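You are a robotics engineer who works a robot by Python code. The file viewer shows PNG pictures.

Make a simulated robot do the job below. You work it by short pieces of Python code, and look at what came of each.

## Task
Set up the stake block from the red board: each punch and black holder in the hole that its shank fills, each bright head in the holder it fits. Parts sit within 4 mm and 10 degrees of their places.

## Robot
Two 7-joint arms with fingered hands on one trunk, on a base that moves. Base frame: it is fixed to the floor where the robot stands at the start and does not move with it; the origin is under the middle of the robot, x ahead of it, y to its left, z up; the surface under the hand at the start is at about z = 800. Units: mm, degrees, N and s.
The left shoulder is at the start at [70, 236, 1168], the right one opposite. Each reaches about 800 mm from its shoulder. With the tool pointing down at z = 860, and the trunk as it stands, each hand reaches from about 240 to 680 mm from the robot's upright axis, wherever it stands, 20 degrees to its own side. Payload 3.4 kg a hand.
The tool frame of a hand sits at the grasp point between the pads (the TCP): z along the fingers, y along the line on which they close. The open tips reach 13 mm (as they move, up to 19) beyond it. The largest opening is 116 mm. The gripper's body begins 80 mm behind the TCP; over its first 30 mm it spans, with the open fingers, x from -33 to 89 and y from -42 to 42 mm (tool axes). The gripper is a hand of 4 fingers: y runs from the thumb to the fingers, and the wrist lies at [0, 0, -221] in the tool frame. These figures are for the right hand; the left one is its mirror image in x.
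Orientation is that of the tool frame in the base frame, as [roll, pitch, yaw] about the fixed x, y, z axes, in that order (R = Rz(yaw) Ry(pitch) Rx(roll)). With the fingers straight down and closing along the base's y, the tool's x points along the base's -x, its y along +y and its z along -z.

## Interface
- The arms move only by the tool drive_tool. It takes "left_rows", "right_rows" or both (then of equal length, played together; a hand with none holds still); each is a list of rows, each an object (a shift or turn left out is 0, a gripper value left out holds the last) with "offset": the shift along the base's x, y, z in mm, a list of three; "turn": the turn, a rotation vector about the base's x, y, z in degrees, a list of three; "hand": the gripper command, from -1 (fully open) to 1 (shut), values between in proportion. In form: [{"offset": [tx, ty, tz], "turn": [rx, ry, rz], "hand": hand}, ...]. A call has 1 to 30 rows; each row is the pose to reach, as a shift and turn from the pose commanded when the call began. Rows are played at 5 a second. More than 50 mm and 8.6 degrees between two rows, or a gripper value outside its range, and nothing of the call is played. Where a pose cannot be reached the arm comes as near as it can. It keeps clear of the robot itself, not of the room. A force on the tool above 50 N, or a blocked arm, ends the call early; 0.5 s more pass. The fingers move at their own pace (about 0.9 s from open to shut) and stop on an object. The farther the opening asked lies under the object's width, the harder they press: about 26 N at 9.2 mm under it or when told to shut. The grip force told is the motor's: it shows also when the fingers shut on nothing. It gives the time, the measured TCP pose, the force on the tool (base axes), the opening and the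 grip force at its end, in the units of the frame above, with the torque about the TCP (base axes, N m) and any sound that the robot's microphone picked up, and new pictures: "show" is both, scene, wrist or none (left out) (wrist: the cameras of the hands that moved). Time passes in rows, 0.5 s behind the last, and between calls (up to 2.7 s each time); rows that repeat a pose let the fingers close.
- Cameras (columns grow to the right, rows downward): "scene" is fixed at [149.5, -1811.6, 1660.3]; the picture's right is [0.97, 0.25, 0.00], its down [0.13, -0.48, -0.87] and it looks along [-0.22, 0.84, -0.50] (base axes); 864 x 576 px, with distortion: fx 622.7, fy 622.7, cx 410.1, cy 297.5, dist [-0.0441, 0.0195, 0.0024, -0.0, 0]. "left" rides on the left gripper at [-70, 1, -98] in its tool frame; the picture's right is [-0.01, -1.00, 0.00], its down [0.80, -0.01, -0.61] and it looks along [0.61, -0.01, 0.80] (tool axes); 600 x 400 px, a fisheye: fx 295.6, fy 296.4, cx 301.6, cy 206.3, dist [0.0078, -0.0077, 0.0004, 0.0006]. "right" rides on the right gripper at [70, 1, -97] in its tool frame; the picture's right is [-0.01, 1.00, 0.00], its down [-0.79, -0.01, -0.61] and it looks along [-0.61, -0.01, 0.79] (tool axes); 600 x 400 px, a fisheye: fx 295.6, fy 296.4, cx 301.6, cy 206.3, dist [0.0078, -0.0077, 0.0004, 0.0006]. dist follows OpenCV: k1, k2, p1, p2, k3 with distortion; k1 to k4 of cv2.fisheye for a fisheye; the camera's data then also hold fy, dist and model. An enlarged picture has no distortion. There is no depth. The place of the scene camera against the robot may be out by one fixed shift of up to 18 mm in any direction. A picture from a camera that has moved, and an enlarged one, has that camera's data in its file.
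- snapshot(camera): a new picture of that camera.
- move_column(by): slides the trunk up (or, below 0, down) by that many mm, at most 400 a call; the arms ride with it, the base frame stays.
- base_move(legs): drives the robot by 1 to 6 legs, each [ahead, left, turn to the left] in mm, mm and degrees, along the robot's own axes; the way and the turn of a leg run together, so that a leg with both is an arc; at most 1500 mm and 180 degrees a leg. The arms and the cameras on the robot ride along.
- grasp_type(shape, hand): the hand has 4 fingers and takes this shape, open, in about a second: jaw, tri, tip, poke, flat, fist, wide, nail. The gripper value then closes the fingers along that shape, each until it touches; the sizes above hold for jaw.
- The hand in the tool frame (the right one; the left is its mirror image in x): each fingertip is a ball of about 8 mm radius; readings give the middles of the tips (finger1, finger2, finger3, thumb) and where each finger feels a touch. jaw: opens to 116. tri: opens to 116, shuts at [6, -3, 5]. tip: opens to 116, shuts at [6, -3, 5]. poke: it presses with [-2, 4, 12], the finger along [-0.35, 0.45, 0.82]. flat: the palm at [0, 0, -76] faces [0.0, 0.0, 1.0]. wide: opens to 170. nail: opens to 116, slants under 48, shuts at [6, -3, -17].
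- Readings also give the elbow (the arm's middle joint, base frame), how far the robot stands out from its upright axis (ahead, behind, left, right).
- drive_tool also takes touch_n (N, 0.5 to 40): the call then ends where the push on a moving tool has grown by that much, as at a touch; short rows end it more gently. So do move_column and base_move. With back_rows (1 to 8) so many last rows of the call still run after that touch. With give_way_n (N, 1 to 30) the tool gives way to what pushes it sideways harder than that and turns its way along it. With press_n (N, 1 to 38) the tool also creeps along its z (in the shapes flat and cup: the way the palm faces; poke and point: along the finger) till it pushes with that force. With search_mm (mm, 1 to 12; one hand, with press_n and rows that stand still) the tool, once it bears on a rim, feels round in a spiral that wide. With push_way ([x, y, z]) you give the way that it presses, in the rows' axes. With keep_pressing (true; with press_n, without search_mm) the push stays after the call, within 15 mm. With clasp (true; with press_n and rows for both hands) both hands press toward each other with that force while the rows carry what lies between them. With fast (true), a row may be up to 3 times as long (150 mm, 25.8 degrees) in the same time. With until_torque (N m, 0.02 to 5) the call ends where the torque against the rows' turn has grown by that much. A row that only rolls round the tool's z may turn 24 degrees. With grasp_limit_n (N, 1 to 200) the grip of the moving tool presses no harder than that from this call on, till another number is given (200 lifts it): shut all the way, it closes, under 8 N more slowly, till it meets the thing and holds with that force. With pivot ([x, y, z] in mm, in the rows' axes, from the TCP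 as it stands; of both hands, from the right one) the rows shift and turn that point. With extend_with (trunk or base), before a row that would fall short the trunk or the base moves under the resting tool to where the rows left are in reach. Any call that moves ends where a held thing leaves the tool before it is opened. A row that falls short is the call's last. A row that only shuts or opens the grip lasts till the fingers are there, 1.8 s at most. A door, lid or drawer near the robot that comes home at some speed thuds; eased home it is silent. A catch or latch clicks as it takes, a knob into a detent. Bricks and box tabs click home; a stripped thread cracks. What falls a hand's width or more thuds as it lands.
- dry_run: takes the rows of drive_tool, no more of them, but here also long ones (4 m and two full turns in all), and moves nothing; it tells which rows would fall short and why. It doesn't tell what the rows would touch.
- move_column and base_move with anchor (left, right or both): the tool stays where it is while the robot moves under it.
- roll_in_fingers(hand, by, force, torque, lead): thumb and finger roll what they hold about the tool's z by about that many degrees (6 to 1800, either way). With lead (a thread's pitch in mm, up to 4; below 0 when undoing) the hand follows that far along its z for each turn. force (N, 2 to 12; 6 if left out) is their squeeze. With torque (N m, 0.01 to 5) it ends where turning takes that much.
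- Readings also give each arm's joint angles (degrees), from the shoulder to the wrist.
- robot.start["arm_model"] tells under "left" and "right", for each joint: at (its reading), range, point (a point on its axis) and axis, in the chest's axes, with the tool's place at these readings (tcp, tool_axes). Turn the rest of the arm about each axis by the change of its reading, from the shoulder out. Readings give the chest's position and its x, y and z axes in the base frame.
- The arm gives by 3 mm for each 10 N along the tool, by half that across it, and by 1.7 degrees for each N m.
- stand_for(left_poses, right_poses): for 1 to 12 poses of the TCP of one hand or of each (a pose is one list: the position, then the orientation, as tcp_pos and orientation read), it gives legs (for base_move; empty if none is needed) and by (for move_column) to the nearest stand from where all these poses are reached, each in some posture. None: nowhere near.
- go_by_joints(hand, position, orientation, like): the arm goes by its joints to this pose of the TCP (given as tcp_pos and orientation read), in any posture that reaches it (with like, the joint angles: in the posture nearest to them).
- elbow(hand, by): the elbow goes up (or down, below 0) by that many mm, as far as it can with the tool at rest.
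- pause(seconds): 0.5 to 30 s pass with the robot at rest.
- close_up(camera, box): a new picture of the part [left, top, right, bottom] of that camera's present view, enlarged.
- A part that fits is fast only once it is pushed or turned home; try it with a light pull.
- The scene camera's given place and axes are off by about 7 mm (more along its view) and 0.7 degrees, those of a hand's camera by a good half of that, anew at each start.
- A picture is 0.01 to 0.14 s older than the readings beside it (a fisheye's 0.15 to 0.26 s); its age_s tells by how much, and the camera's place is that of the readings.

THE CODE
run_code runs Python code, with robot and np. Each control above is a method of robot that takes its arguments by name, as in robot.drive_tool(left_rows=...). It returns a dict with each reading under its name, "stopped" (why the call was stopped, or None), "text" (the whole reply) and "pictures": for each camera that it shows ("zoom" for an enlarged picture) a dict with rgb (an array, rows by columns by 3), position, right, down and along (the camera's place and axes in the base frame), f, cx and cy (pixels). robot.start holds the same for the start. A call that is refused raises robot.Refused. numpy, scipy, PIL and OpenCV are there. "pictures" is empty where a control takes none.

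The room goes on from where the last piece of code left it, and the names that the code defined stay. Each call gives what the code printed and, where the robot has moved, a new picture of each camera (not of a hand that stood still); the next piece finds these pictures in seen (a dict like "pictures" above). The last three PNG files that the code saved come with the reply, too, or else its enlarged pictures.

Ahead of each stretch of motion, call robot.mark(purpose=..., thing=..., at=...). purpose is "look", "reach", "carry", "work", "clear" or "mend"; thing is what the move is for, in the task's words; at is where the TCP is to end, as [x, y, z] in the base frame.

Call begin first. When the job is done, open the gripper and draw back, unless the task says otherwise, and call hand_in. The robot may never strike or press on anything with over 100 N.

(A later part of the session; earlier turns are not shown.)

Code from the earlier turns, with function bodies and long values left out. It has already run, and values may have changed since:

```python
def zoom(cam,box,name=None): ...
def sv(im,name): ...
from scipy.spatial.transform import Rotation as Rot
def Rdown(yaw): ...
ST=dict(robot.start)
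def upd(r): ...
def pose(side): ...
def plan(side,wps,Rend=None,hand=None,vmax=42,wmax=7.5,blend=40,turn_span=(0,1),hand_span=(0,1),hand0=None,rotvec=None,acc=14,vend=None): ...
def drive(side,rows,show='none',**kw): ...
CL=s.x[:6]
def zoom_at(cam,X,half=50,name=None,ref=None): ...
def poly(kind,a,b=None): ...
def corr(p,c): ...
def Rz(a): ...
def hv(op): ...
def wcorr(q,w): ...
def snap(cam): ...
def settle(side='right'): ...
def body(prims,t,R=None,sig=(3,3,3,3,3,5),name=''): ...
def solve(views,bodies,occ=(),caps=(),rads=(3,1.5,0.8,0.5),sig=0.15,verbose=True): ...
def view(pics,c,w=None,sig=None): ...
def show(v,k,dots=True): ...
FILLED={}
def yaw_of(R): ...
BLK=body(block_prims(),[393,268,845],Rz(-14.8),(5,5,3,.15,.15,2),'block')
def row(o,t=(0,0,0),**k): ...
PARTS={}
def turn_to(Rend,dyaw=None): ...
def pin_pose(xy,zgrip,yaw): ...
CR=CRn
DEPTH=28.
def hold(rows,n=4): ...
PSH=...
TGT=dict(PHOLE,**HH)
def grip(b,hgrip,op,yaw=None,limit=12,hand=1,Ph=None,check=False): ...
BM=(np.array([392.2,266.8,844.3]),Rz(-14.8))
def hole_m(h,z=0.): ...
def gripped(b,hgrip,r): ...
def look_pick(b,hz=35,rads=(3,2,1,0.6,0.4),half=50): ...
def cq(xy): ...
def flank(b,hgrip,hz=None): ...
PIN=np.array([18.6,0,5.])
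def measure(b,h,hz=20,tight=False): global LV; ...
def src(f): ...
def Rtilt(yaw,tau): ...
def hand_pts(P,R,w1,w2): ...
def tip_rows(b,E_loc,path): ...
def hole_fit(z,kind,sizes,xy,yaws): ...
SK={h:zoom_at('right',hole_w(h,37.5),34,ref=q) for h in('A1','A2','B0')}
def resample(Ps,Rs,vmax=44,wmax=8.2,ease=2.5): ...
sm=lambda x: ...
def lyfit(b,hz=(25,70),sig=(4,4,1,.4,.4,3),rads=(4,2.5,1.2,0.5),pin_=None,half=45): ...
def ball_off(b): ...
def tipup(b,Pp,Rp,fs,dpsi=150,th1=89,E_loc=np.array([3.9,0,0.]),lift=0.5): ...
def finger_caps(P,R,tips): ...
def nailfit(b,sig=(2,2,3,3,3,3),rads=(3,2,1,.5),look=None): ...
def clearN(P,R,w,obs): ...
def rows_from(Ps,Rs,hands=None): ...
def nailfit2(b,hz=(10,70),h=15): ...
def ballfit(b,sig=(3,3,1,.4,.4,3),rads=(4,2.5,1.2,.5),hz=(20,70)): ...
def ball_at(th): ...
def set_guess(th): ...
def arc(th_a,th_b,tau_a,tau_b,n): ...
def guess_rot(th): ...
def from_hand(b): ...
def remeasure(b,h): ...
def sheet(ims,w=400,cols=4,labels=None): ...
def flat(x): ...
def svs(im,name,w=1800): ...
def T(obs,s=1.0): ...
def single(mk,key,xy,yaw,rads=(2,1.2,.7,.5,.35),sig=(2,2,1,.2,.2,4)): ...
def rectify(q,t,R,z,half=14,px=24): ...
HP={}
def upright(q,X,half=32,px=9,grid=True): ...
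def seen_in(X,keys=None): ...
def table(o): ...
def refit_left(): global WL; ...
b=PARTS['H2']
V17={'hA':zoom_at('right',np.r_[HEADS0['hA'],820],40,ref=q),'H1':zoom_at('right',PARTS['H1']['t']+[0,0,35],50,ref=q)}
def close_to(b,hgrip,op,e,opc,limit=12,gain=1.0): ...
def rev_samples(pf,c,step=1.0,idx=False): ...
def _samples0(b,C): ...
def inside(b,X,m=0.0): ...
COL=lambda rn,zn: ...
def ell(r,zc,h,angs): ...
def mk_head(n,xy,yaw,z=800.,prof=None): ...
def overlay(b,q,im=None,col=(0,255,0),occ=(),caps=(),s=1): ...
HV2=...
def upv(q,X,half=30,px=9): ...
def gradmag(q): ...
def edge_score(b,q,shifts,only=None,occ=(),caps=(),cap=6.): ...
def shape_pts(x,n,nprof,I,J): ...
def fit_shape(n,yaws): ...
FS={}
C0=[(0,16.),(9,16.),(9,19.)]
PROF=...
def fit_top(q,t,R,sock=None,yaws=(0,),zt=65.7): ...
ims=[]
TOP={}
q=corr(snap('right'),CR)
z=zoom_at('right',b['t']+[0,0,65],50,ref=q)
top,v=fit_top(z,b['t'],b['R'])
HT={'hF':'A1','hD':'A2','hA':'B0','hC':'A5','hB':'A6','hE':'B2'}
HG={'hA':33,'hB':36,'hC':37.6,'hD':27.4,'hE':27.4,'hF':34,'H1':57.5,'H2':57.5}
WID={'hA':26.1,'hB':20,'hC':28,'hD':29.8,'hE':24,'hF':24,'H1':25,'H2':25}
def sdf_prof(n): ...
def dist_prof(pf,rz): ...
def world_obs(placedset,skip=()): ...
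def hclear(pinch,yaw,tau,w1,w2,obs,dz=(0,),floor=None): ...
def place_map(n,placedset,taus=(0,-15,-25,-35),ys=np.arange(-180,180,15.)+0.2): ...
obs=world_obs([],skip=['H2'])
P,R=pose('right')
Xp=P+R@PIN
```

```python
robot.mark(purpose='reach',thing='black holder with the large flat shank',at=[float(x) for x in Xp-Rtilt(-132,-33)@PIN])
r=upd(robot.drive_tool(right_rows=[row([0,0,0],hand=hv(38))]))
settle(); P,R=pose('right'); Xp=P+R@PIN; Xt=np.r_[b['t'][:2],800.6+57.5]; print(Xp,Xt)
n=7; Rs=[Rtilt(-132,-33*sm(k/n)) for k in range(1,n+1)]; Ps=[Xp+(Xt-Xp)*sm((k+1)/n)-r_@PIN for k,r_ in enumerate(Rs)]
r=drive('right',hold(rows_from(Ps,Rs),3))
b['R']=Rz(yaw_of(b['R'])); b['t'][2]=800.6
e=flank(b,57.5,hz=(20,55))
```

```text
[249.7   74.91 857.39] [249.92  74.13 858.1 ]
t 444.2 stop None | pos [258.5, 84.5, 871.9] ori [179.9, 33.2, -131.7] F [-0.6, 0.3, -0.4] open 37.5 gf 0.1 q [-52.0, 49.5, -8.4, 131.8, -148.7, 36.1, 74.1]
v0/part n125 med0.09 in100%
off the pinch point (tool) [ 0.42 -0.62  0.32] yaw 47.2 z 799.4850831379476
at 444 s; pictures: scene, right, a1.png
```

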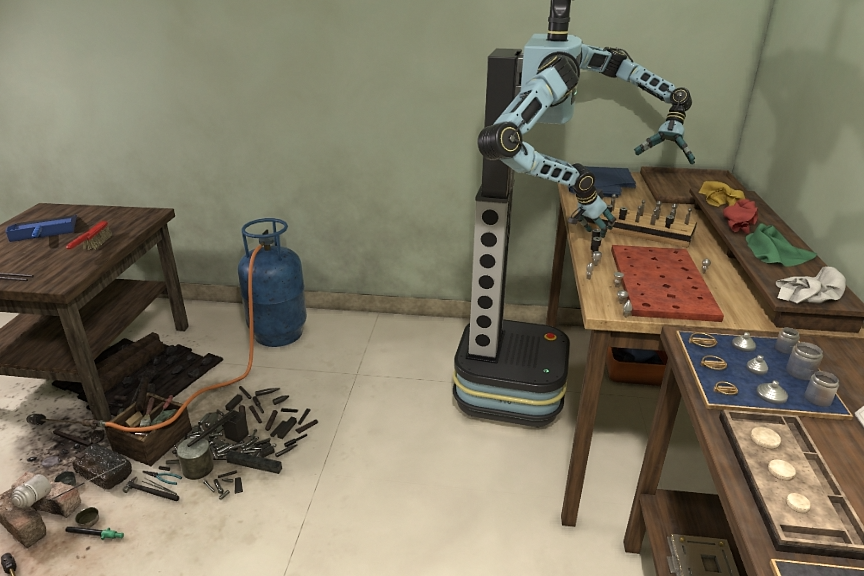

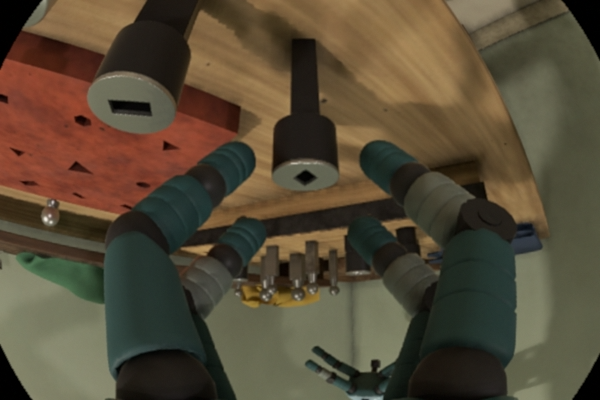

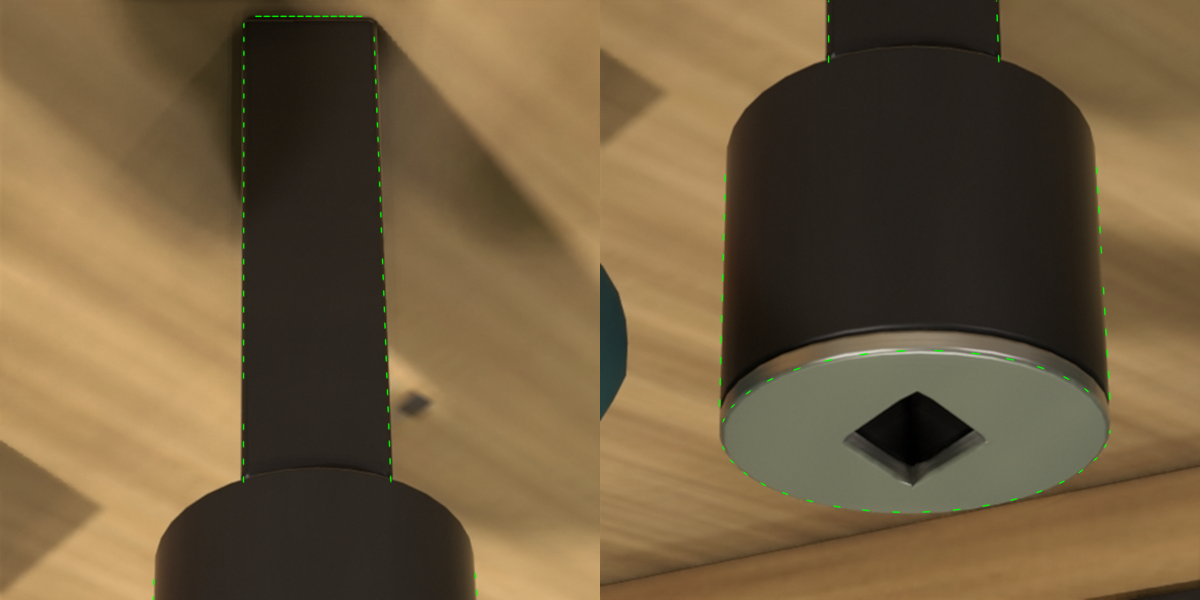

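```python
r=drive('right',[row([0,0,0],hand=hv(30)),row([0,0,0],hand=1),row([0,0,0],hand=1)],grasp_limit_n=12); gripped(b,57.5,r)
e=flank(b,57.5,hz=(20,55)); P,R=pose('right'); b['inh']=(R.T@(b['t']-P),R.T@b['R']); print(b['inh'],ST['right_elbow'])
def carry_rows(b,tgt,Rpart,vias,hover=10,dyaw=None,vmax=40,wmax=7.5,tspan=(0.1,0.88),blend=None,acc=10):
    """vias are places of the part's foot"""
    settle(); P,R=pose('right'); it,iR=b['inh']; Rh=Rpart@iR.T; rv=turn_to(Rh,dyaw); F0=P+R@it
    wps=[P+(np.array(v,float)-F0) for v in list(vias)+[tgt+[0,0,hover]]]
    rows=plan('right',wps,rotvec=rv,blend=blend or [25]+[55]*(len(vias)-2)+[25],turn_span=tspan,vmax=vmax,wmax=wmax,acc=acc)
    for r_ in rows:
        Rk=Rot.from_rotvec(r_['turn'],degrees=True).as_matrix()@R; r_['offset']=[float(x) for x in np.array(r_['offset'])+R@it-Rk@it]
    return rows
def foot_path(b,rows):
    P,R=pose('right'); return np.array([P+r_['offset']+Rot.from_rotvec(r_['turn'],degrees=True).as_matrix()@R@b['inh'][0] for r_ in rows])
def path_clear(rows,w1,w2,obs,b=None,sub=3):
    P,R=pose('right'); out=[]; prev=dict(offset=[0,0,0],turn=[0,0,0])
    for r_ in rows:
        m=[1e9,1e9]
        for s in np.arange(1,sub+1)/sub:
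            Pk=P+np.array(prev['offset'])*(1-s)+np.array(r_['offset'])*s; Rk=Rot.from_rotvec(np.array(prev['turn'])*(1-s)+np.array(r_['turn'])*s,degrees=True).as_matrix()@R
            X,rr=hand_pts(Pk,Rk,w1,w2); sets=[(X,rr)]
            if b is not None:
                pf=sdf_prof(b['id']); zz=np.linspace(0,pf[-1,1],14); rad=np.interp(zz,pf[1:,1]+np.arange(len(pf)-1)*1e-4,pf[1:,0]); ph=np.arange(8)*np.pi/4
                L=np.array([[r0*np.cos(p),r0*np.sin(p),z] for z,r0 in zip(zz,rad) for p in ph]); sets.append((Pk+(L@b['inh'][1].T+b['inh'][0])@Rk.T,np.zeros(len(L))))
            for j,(X,rr) in enumerate(sets):
                for t,pf in obs:
                    if np.hypot(*(t[:2]-Pk[:2]))<190: m[j]=min(m[j],(dist_prof(pf,np.c_[np.hypot(X[:,0]-t[0],X[:,1]-t[1]),X[:,2]-t[2]])-rr).min())
        out.append([min(99,round(x)) for x in m]); prev=r_
    return np.array(out).T
BLK['t'],BLK['R']=BM[0].copy(),BM[1].copy(); Rpart=BM[1]@Rz(180); t_=hole_m('B2')
rows=carry_rows(b,t_,Rpart,[b['t']+[3,3,35],[325,140,900],[335,215,918],np.r_[t_[:2],915]])
print(len(rows)); print(foot_path(b,rows).round(0).tolist()); print(path_clear(rows,19,6.5,world_obs([],skip=['H2']),b))
print(robot.dry_run(right_rows=rows)['text'][:400])
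```

```text
t 446.1 stop None | pos [258.5, 84.5, 871.8] ori [179.9, 33.1, -131.8] F [0.8, 0.1, -0.1] open 16.7 gf 0.2 q [-52.0, 49.5, -8.4, 131.8, -148.7, 36.1, 74.1]
tips [[19.0, 20.9, 4.3], [-19.1, 6.5, 4.3], [-19.0, -7.2, 5.7], [18.7, -21.5, 6.3]] touch None
v0/part n115 med0.09 in99%
off the pinch point (tool) [-0.05 -0.43 -0.04] yaw 47.3 z 799.9794127321276
(array([50.11, -0.34, 53.02]), array([[-0.84, -0.02, -0.55],
       [-0.02,  1.  , -0.  ],
       [ 0.55,  0.01, -0.84]])) [-46.5, -166.4, 1195.1]
24
[[249.0, 75.0, 804.0], [250.0, 75.0, 812.0], [252.0, 77.0, 824.0], [259.0, 83.0, 838.0], [269.0, 92.0, 850.0], [280.0, 102.0, 860.0], [291.0, 111.0, 870.0], [302.0, 122.0, 880.0], [312.0, 133.0, 889.0], [320.0, 147.0, 897.0], [327.0, 162.0, 904.0], [330.0, 179.0, 909.0], [333.0, 196.0, 913.0], [335.0, 214.0, 915.0], [338.0, 232.0, 916.0], [341.0, 249.0, 917.0], [344.0, 267.0, 916.0], [347.0, 285.0, 916.0], [350.0, 301.0, 911.0], [352.0, 309.0, 896.0], [352.0, 310.0, 878.0], [352.0, 310.0, 866.0], [352.0, 310.0, 858.0], [352.0, 310.0, 854.0]]
[[15 18 26 38 55 75 91 99 99 99 91 82 75 71 71 72 77 76 74 62 49 37 30 27]
 [39 40 41 44 52 63 75 88 94 81 67 54 42 34 33 34 34 33 34 30 30 30 30 29]]
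every row is in reach
right fingertips at the last pose, as now bent (base frame): [[349.0, 291.0, 913.0], [321.0, 311.0, 933.0], [324.0, 324.0, 933.0], [358.0, 328.0, 913.0]]
at 446 s; pictures: scene, right, a1.png
```

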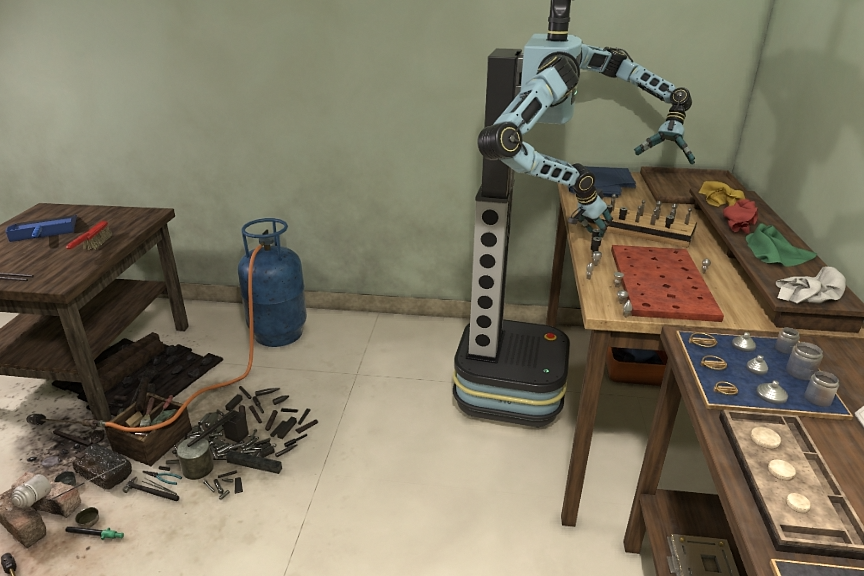

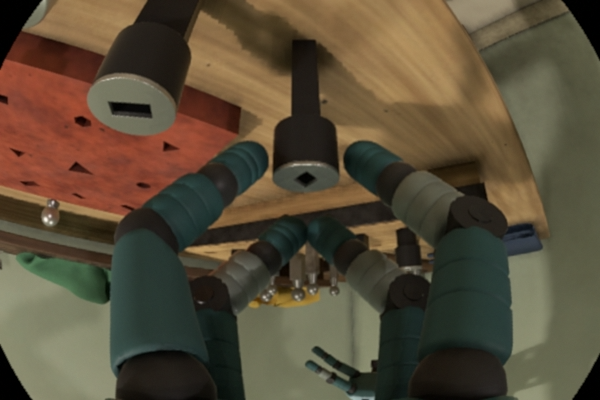

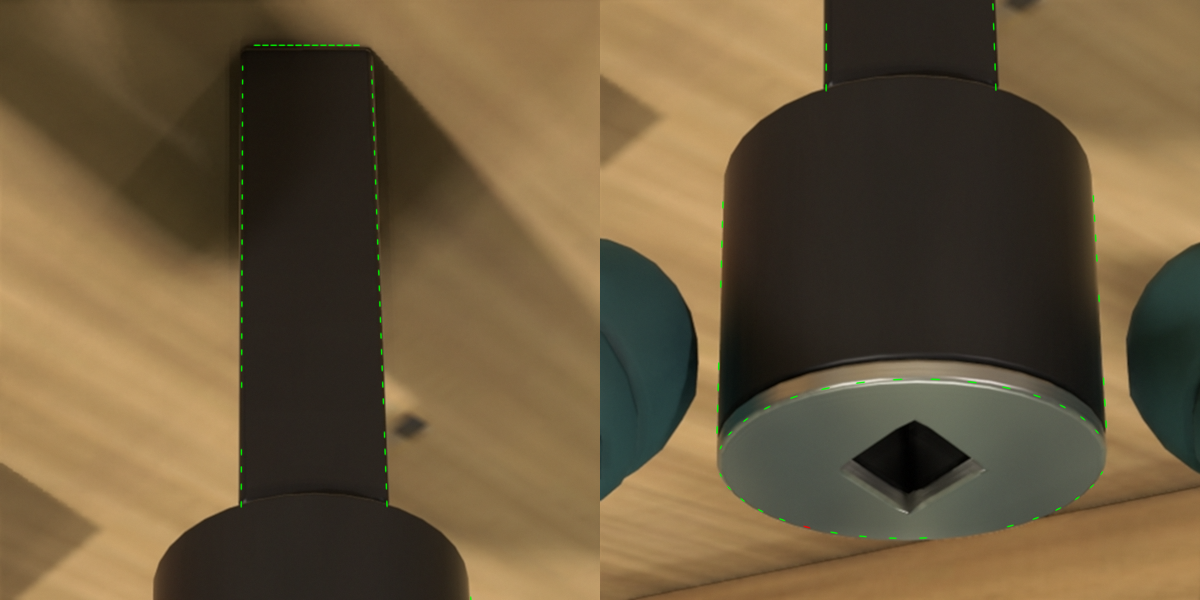

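```python
r=drive('right',[row([0,0,0],hand=1) for _ in range(4)],grasp_limit_n=12); print(r['right_fingertips'],r.get('right_touch'))
```

```text
t 447.2 stop None | pos [258.6, 84.5, 871.4] ori [179.9, 33.1, -131.8] F [0.1, 0.5, -0.4] open 14.0 gf 11.5 q [-52.0, 49.4, -8.4, 131.7, -148.7, 36.1, 74.0]
[[18.7, 18.7, 4.2], [-19.3, 5.1, 4.4], [-18.7, -4.8, 3.4], [19.7, -17.5, 4.3]] [[19.2, 13.3, 3.6], None, None, [18.8, -11.9, 3.5]]
at 447 s; pictures: scene
```

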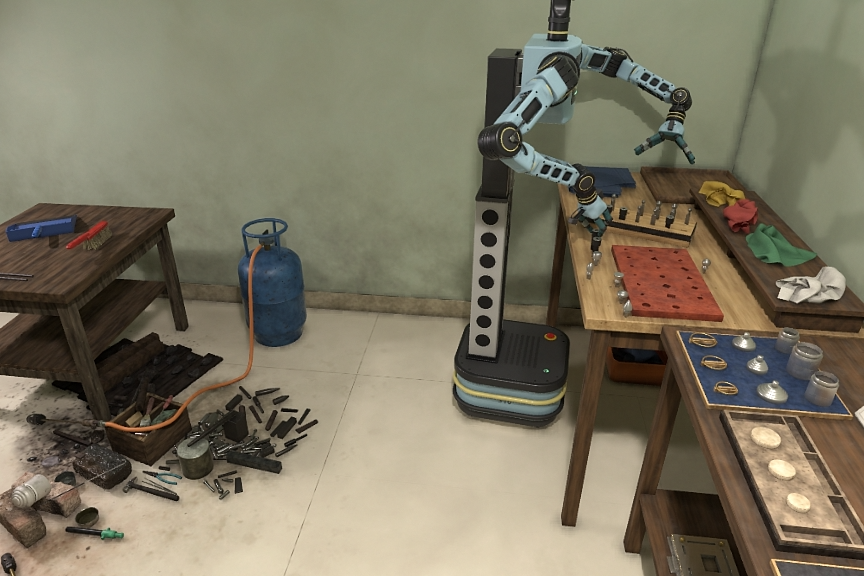

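```python
e=flank(b,57.5,hz=(20,55)); P,R=pose('right'); b['inh']=(R.T@(b['t']-P),R.T@b['R']); print(b['inh'][0])
rows=carry_rows(b,t_,Rpart,[b['t']+[3,3,35],[325,140,895],[335,215,908],np.r_[t_[:2],903]])
print(path_clear(rows,19,6.5,world_obs([],skip=['H2']),b).min(1))
d_=robot.dry_run(right_rows=rows)['text']; print(d_[:100])
if 'every row is in reach' in d_:
    robot.mark(purpose='carry',thing='black holder with the large flat shank',at=[float(x) for x in hole_m('B2',-28)-Rpart@b['inh'][1].T@b['inh'][0]])
    r=drive('right',hold(rows)); print(r['right_fingertips'],r.get('right_touch'),r['right_elbow'])
    b['zc']=65; e=measure(b,'B2')
```

```text
v0/part n102 med0.09 in99%
off the pinch point (tool) [ 0.21  0.21 -0.94] yaw 47.5 z 800.3448315217963
[50.18 -0.4  52.24]
[14 22]
every row is in reach
right fingertips at the last pose, as now bent (base frame): [[349.0, 293.0, 9
t 448.8 stop stopped in row 6 (right hand): the held thing left the tool; the commanded pose is now the measured one | pos [268.3, 96.5, 911.3] ori [179.9, 33.2, -127.9] F [0.2, -1.0, -0.5] open 2.3 gf 0.0 q [-51.0, 54.1, -5.5, 138.5, -144.7, 42.0, 74.9]
[[19.3, 9.2, 3.9], [-19.0, 6.6, 5.5], [-19.8, -6.7, 4.8], [18.6, -11.6, 3.4]] None [-29.0, -180.7, 1202.7]
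scores [36, 31, 36, 43, 33, 38, 40, 38, 31, 40, 43, 35, 35, 43, 31, 30]
v0/block n35 med0.04 in100% | v0/part n2 med0.05 in100% | v1/block n62 med0.07 in100% | v1/part n49 med0.11 in92%
foot-hole (block axes) [ -33.22 -244.23   -6.25] tilt [1.04 4.66] yaw 68.48 sd [0.17 0.26 0.15 0.26 0.2  0.2 ] | block [390.42 261.9  841.48] -15.06
in hand [57.64 -2.07 50.96] lean [-35.17   0.71]
at 449 s; pictures: scene, right, a1.png
```

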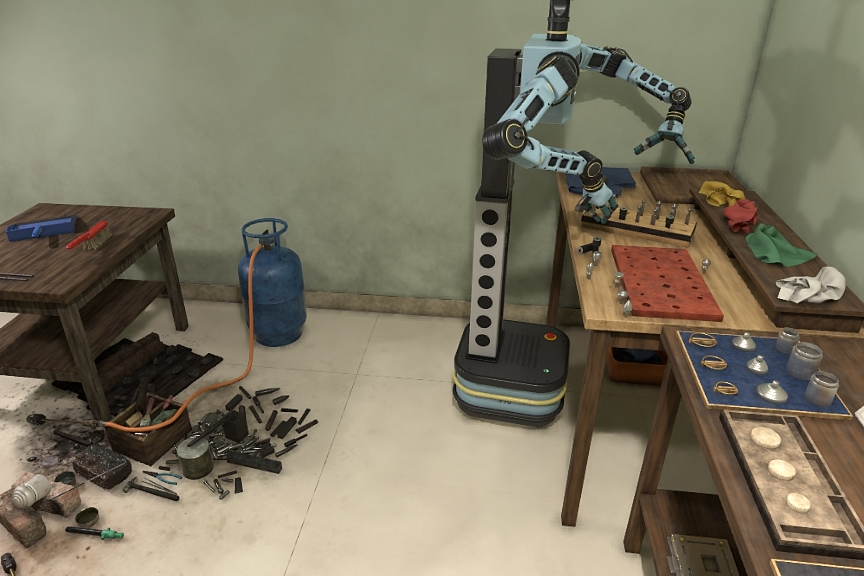

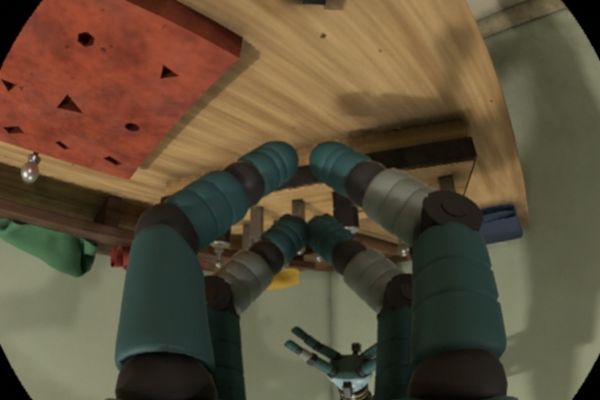

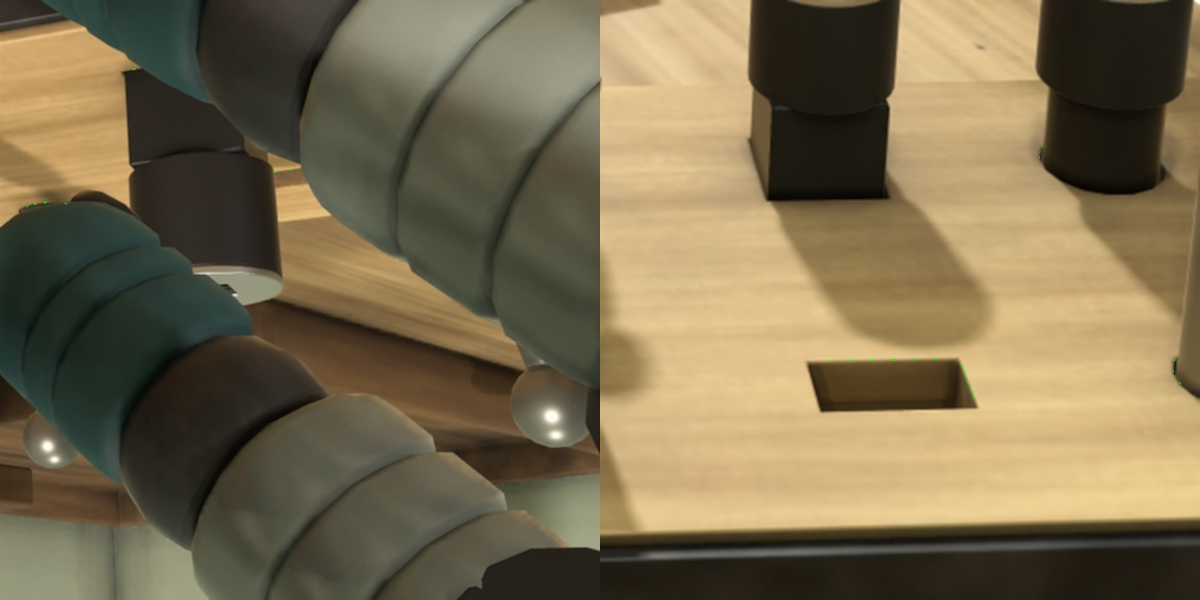

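```python
print(r['text'][-900:])
WL=np.array([-1.49,-0.64,-0.46,0.18,-0.02,-0.27]); BLK['t'],BLK['R']=BM[0].copy(),BM[1].copy()
q=snap('scene'); z=zoom_at('scene',[250,20,830],32,ref=q); sv(z['rgb'],'s.png')
ql=wcorr(corr(snap('left'),CL),WL); zl2=zoom_at('left',[240,40,820],40,ref=ql); sv(zl2['rgb'][::-1,::-1].copy(),'l.png')
qr=corr(snap('right'),CR); zr=zoom('right',[230,0,390,100]); sv(zr['rgb'],'r.png')
```

```text
-93.3, 91.3, -63.0, 65.5, 4.5]
left_elbow: [247.1, 724.2, 1277.8]
right_tcp_pos: [268.3, 96.5, 911.3]
right_orientation: [179.9, 33.2, -127.9]
right_contact_force: [0.2, -1.0, -0.5]
right_ft_torque: [0.03, -0.03, -0.05]
right_opening: 2.3
right_gripper_force: 0.0
right_shape: tip
right_fingertips: [[19.3, 9.2, 3.9], [-19.0, 6.6, 5.5], [-19.8, -6.7, 4.8], [18.6, -11.6, 3.4]]
right_joint angles: [-51.0, 54.1, -5.5, 138.5, -144.7, 42.0, 74.9]
right_elbow: [-29.0, -180.7, 1202.7]
right joints allow a turn about the tool's z of: [150.0, -280.0]
trunk travel left (down, up): [-834.0, 106.0]
robot x, y, heading: [11.3, 275.2, -0.3]
stands out: [555.0, 263.0, 515.0, 533.0]
chest position: [12.7, 275.5, 1328.2]
chest axes: [[1.0, -0.0004, -0.0012], [0.0004, 1.0, -0.0001], [0.0012, 0.0001, 1.0]]
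stopped in row 6 (right hand): the held thing left the tool; the commanded pose is now the measured one
at 449 s; pictures: s.png, l.png, r.png
```

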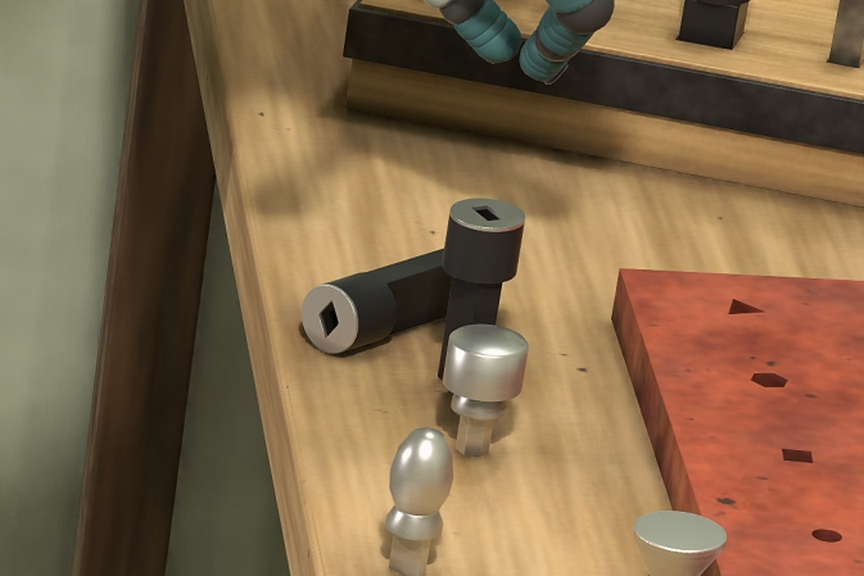

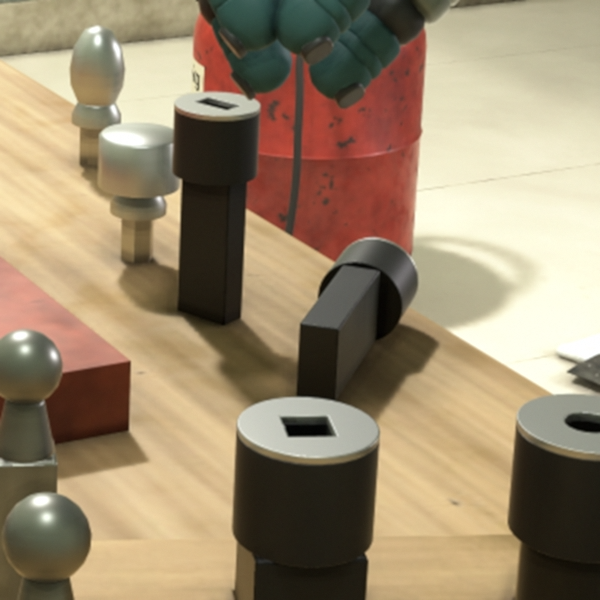

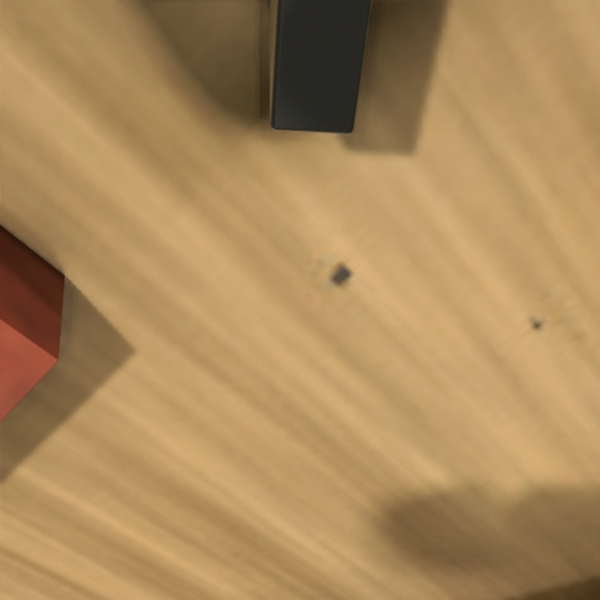

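```python
ZH2={'scene':z,'left':zl2,'right':zr}
b=PARTS['H1']; yp=-40.; Pg,Rg=pin_pose(b['t'],b['t'][2]+57,yp); Ph=Pg+[0,0,42]
settle(); P,R=pose('right')
rows=plan('right',[Ph],rotvec=turn_to(Rg),hand=hv(42),hand0=hv(3),hand_span=(0,.7),vmax=44,wmax=8)
print(len(rows),path_clear(rows,29,29,[(PARTS[n]['t'],sdf_prof(n)) for n in ('H1','hA','hB')]))
d_=robot.dry_run(right_rows=rows)['text']; print(d_[:200])
Ps=[Ph,Pg,Pg+[10,5,25],np.array([380,90,940]),pin_pose(hole_m('A6'),930,-175)[0],pin_pose(hole_m('A6'),873,-175)[0]]; Rs=[Rg,Rg,Rg,Rdown(-100),Rdown(-175),Rdown(-175)]
print(robot.dry_run(right_rows=rows_from(Ps,Rs))['text'][:300])
```

```text
15 [[48 47 46 44 43 38 32 27 24 23 23 23 25 26 28]
 [99 99 99 99 99 99 99 99 99 99 99 99 99 99 99]]
every row is in reach
right fingertips at the last pose, as now bent (base frame): [[250.0, 4.0, 901.0], [222.0, 30.0, 900.0], [231.0, 40.0, 900.0], [262.0, 18.0, 900.0]]
every row is in reach
right fingertips at the last pose, as now bent (base frame): [[531.0, 207.0, 874.0], [569.0, 209.0, 873.0], [570.0, 195.0, 873.0], [532.0, 189.0, 873.0]]
at 449 s; pictures: scene
```

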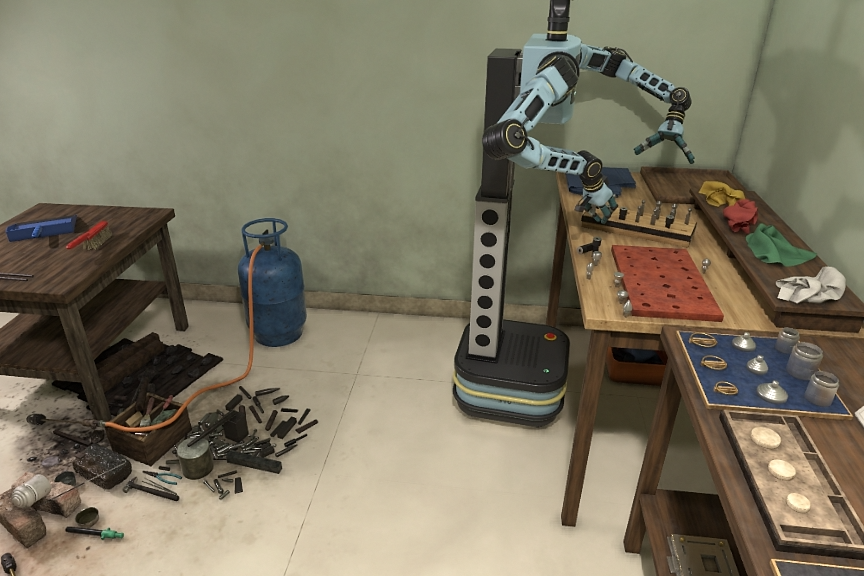

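```python
robot.mark(purpose='reach',thing='black holder with the small flat shank',at=[float(x) for x in Pg])
r=drive('right',hold(rows)); print(r['right_elbow'])
sv(look_pick(b),'a1.png')
q=corr(snap('right'),CR); ZH2['r2']=zoom_at('right',[228,48,812],70,ref=q); sv(ZH2['r2']['rgb'],'a2.png')
```

```text
t 452.9 stop None | pos [241.2, 22.1, 904.6] ori [-179.9, 0.3, -40.7] F [0.4, -0.4, 0.1] open 41.5 gf 0.0 q [-17.2, 71.5, -31.7, 139.3, -140.4, 75.6, 9.1]
[76.8, -216.5, 1222.5]
v0/part n115 med0.05 in100%
H1 [252.65   9.35 802.03] shift [-0.05 -0.95  1.73] yaw 120.7 tilt [ 0.34 -0.33] [0.06 0.06 0.25 0.06 0.06 0.26]
at 453 s; pictures: scene, right, a1.png, a2.png
```

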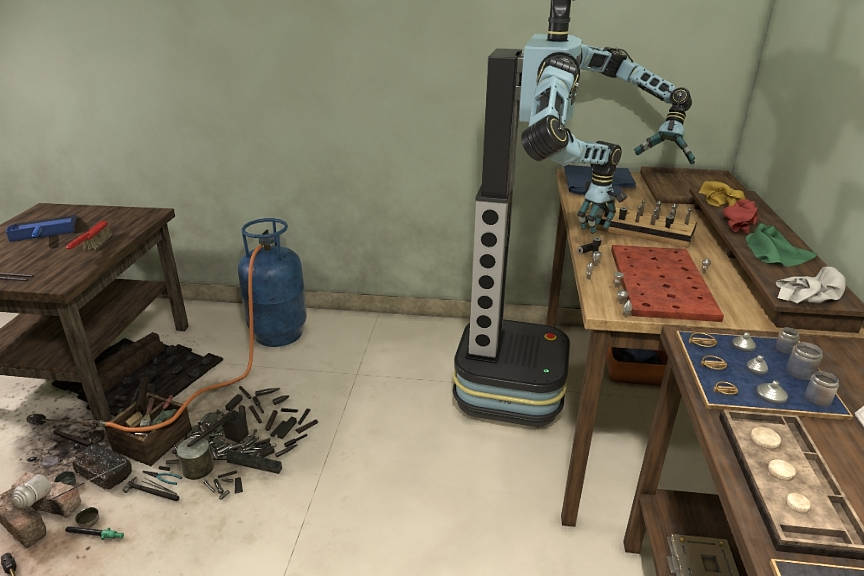

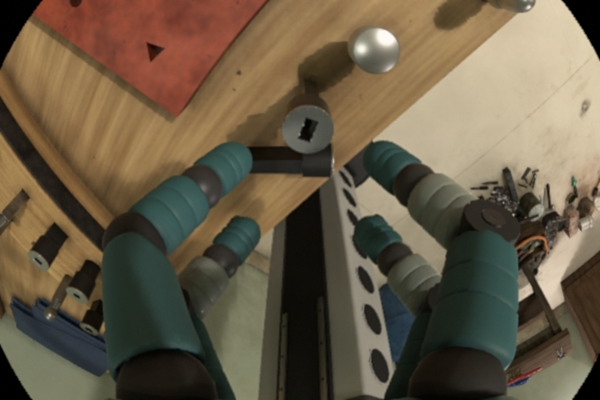

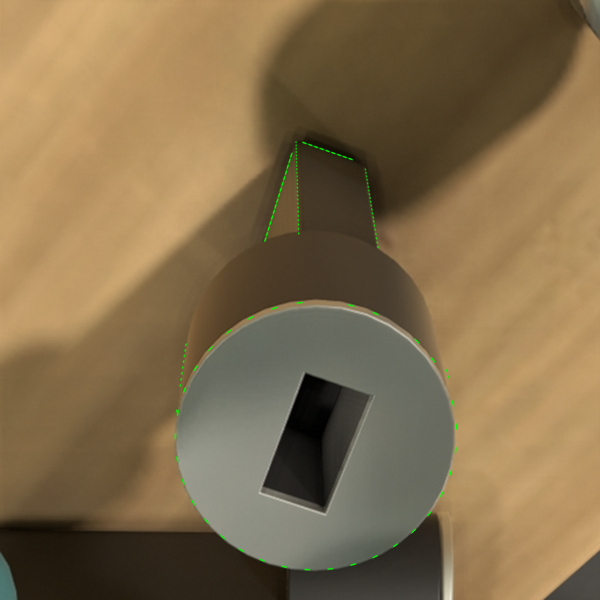

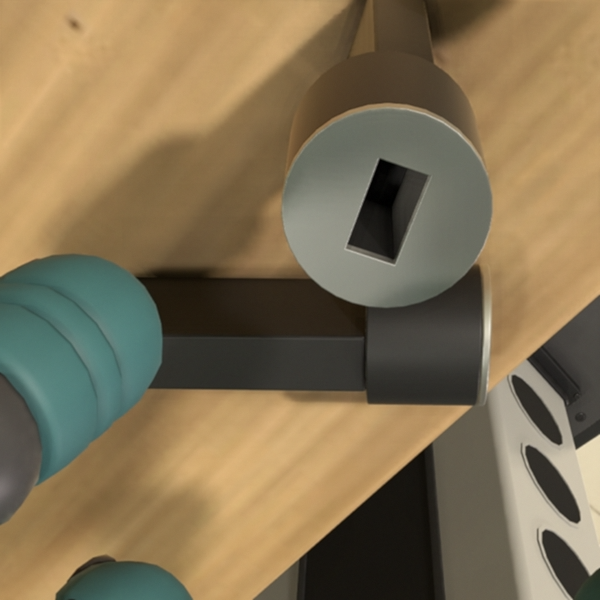

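```python
b['t'][2]=801.0
r=grip(b,57,42,yaw=-40,Ph=Ph,check=True)
e=flank(b,57,hz=(25,60))
```

```text
hover lag [ 2.19 -1.37 -0.  ]
t 454.4 stop None | pos [241.0, 20.9, 863.9] ori [179.7, -0.1, -40.2] F [0.3, -1.0, 0.6] open 41.5 gf 0.1 q [-16.8, 65.6, -36.2, 132.0, -146.3, 73.2, 5.9]
v0/part n128 med0.04 in98%
off the pinch point (tool) [-1.57 -0.7   0.67] yaw 120.1 z 800.8383941990047
at 454 s; pictures: scene, right, a1.png
```

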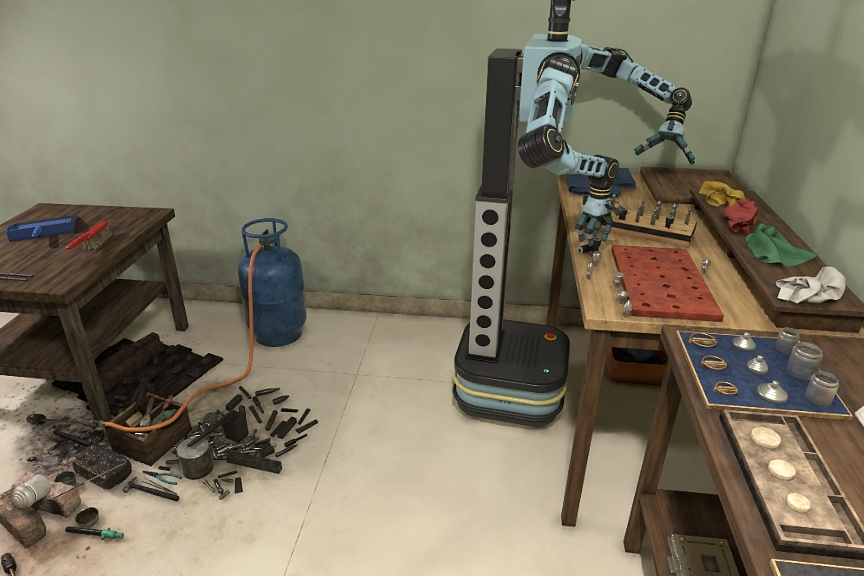

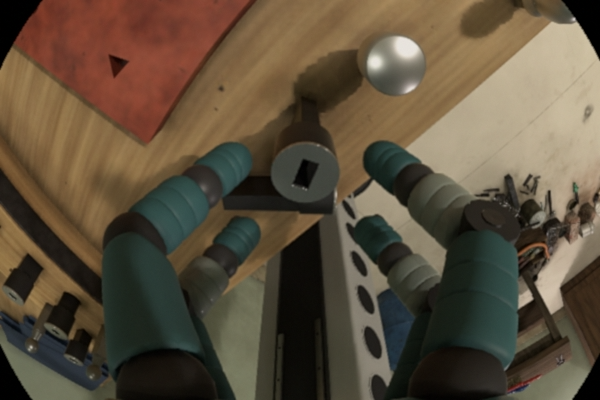

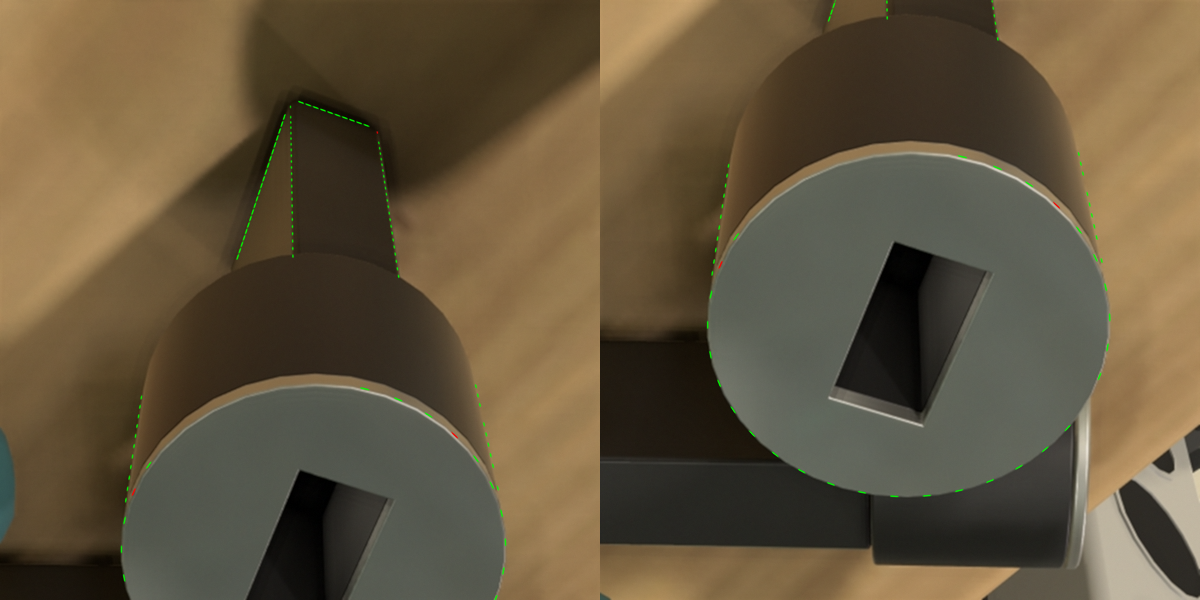

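```python
def shut(o=np.zeros(3),op=42,limit=10,pre=3):
    rows=([row(o,hand=hv(op-3))]*pre if np.linalg.norm(o)>0 else [])+[row(o,hand=hv(op-8)),row(o,hand=1),row(o,hand=1),row(o,hand=1)]
    r=drive('right',rows,grasp_limit_n=limit)
    for k in range(4):
        if r['right_gripper_force']>0.8*limit and r.get('right_touch'): break
        r=drive('right',[row([0,0,0],hand=1)]*3,grasp_limit_n=limit)
    print('tips',r['right_fingertips'],'touch',r.get('right_touch')); return r
P,R=pose('right'); r=shut(R@(e+[-0.4,0,0.3])*1.1,42,10)
e=flank(b,57,hz=(25,60)); P,R=pose('right'); b['inh']=(R.T@(b['t']-P),R.T@b['R']); b['zmin']=None; print(b['inh'][0],np.degrees(b['inh'][1][:2,2]))
```

```text
t 457.0 stop None | pos [240.1, 23.8, 862.8] ori [179.7, -0.1, -40.2] F [-0.2, 0.2, 0.4] open 16.8 gf 0.1 q [-16.7, 65.0, -36.6, 131.8, -146.9, 73.5, 6.0]
t 458.3 stop None | pos [240.2, 23.9, 862.7] ori [179.8, -0.1, -40.2] F [0.5, 0.1, -0.3] open 12.5 gf 9.6 q [-16.7, 65.0, -36.6, 131.8, -146.9, 73.5, 5.9]
tips [[19.0, 18.6, 3.9], [-19.3, 6.9, 5.1], [-19.4, -4.1, 4.1], [19.1, -16.9, 3.8]] touch [[18.1, 12.6, 3.5], None, None, [19.1, -11.4, 3.9]]
v0/part n115 med0.05 in96%
off the pinch point (tool) [ 0.97  0.2  -1.83] yaw 120.4 z 800.7590308763694
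[19.53  0.17 60.17] [0.04 0.02]
at 458 s; pictures: scene, right, a1.png
```

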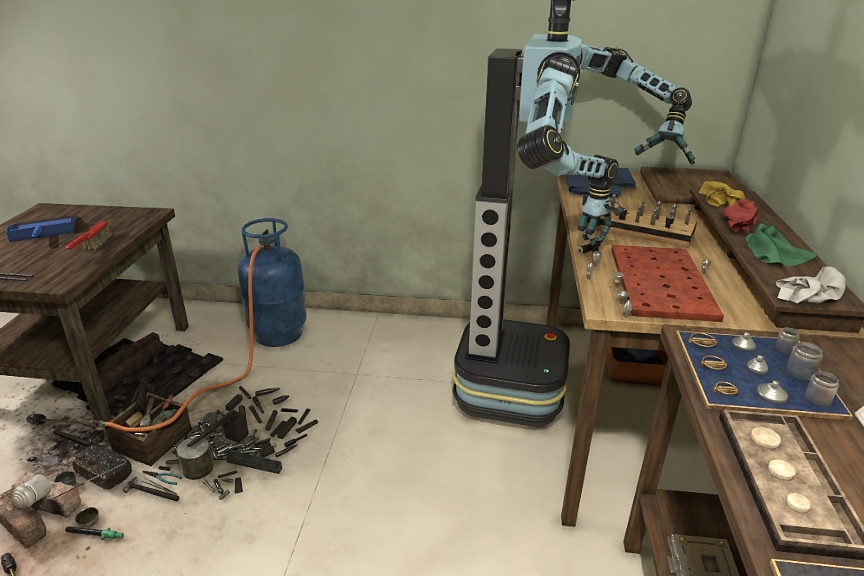

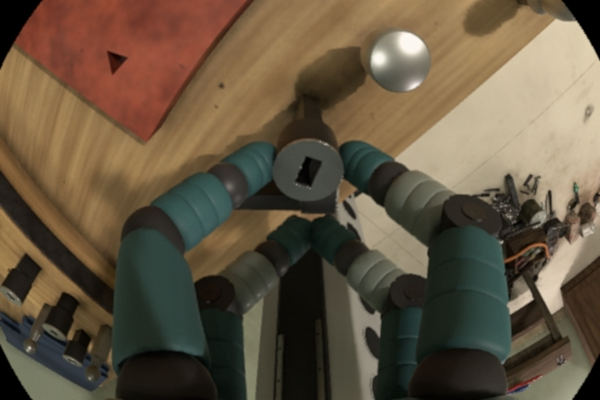

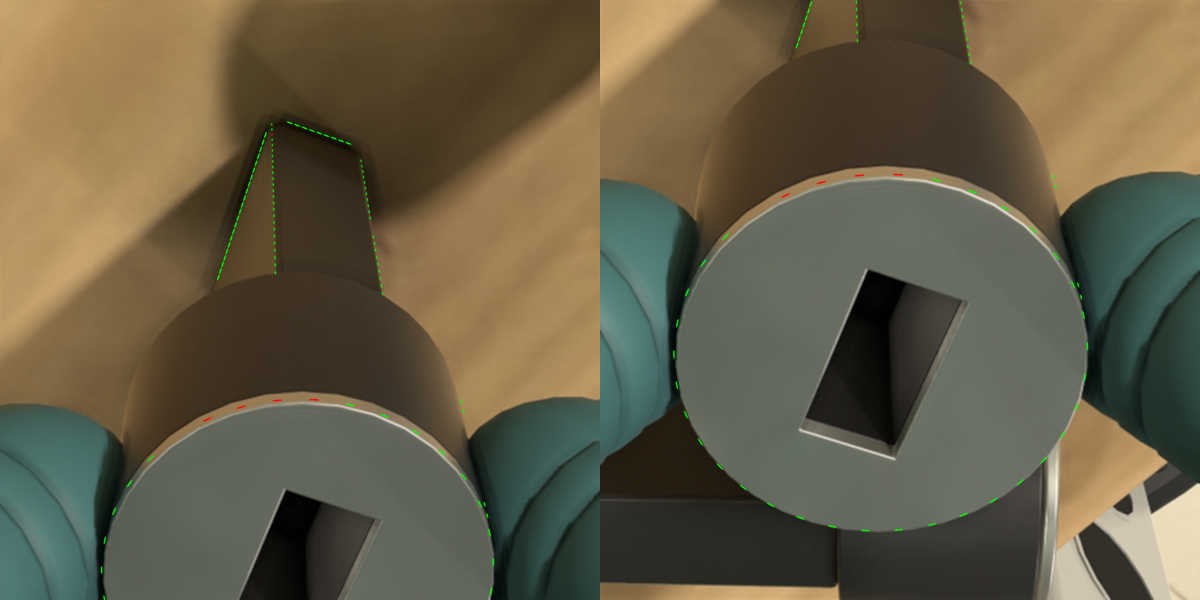

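```python
Rpart=BM[1]@Rz(0); 
for k in (0,180):
    print(k,yaw_of(BM[1]@Rz(k)@b['inh'][1].T))
robot.mark(purpose='carry',thing='black holder with the small flat shank',at=[float(x) for x in pin_pose(hole_m('A6'),873.3,-175)[0]])
r=drive('right',[row([0,0,z]) for z in (1,2.5,4,5,5,5)]); print(r['right_fingertips'],r.get('right_touch'))
def inh_check(b,hz=(25,60),sig=(2,2,2,2,2,3),rads=(2,1.2,.7,.4)):
    from_hand(b); q=corr(snap('right'),CR); P,R=pose('right'); zs=[zoom_at('right',b['t']+b['R'][:,2]*h,50,ref=q) for h in hz]
    b['sig']=np.array(sig,float); b['piv']=HG.get(b['id'],57); v=view(zs,CR); solve([v],[b],caps=finger_caps(P,R,ST['right_fingertips']),rads=rads)
    new=(R.T@(b['t']-P),R.T@b['R']); g=lambda i:i[0]+i[1][:,2]*b['piv']
    print('grip point',g(new).round(2),'drift',(g(new)-g(b['inh'])).round(2),'turn',Rot.from_matrix(new[1]@b['inh'][1].T).as_rotvec(degrees=True).round(2),'world tilt',np.degrees(b['R'][:2,2]).round(1),'foot',b['t'].round(1)); b['inh']=new
    sv(np.hstack([show(v,k) for k in range(len(zs))]),'a1.png')
inh_check(b)
```

```text
0 -175.12639271761952
180 4.873607282380469
t 459.6 stop None | pos [240.2, 23.7, 867.1] ori [179.7, 0.0, -40.2] F [-0.9, -0.4, -1.8] open 13.3 gf 9.6 q [-16.6, 65.4, -36.3, 132.6, -146.4, 74.1, 6.2]
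[[19.0, 18.6, 3.9], [-19.3, 6.9, 5.1], [-19.4, -4.1, 4.1], [19.1, -16.9, 3.8]] [[17.6, 13.0, 4.1], None, None, [19.0, -12.4, 4.4]]
v0/part n107 med0.07 in94%
grip point [19.45  0.52  2.8 ] drift [-0.12  0.32  0.12] turn [ 0.49  0.95 -0.67] world tilt [-1.   0.3] foot [254.8  10.  806.9]
at 460 s; pictures: scene, right, a1.png
```

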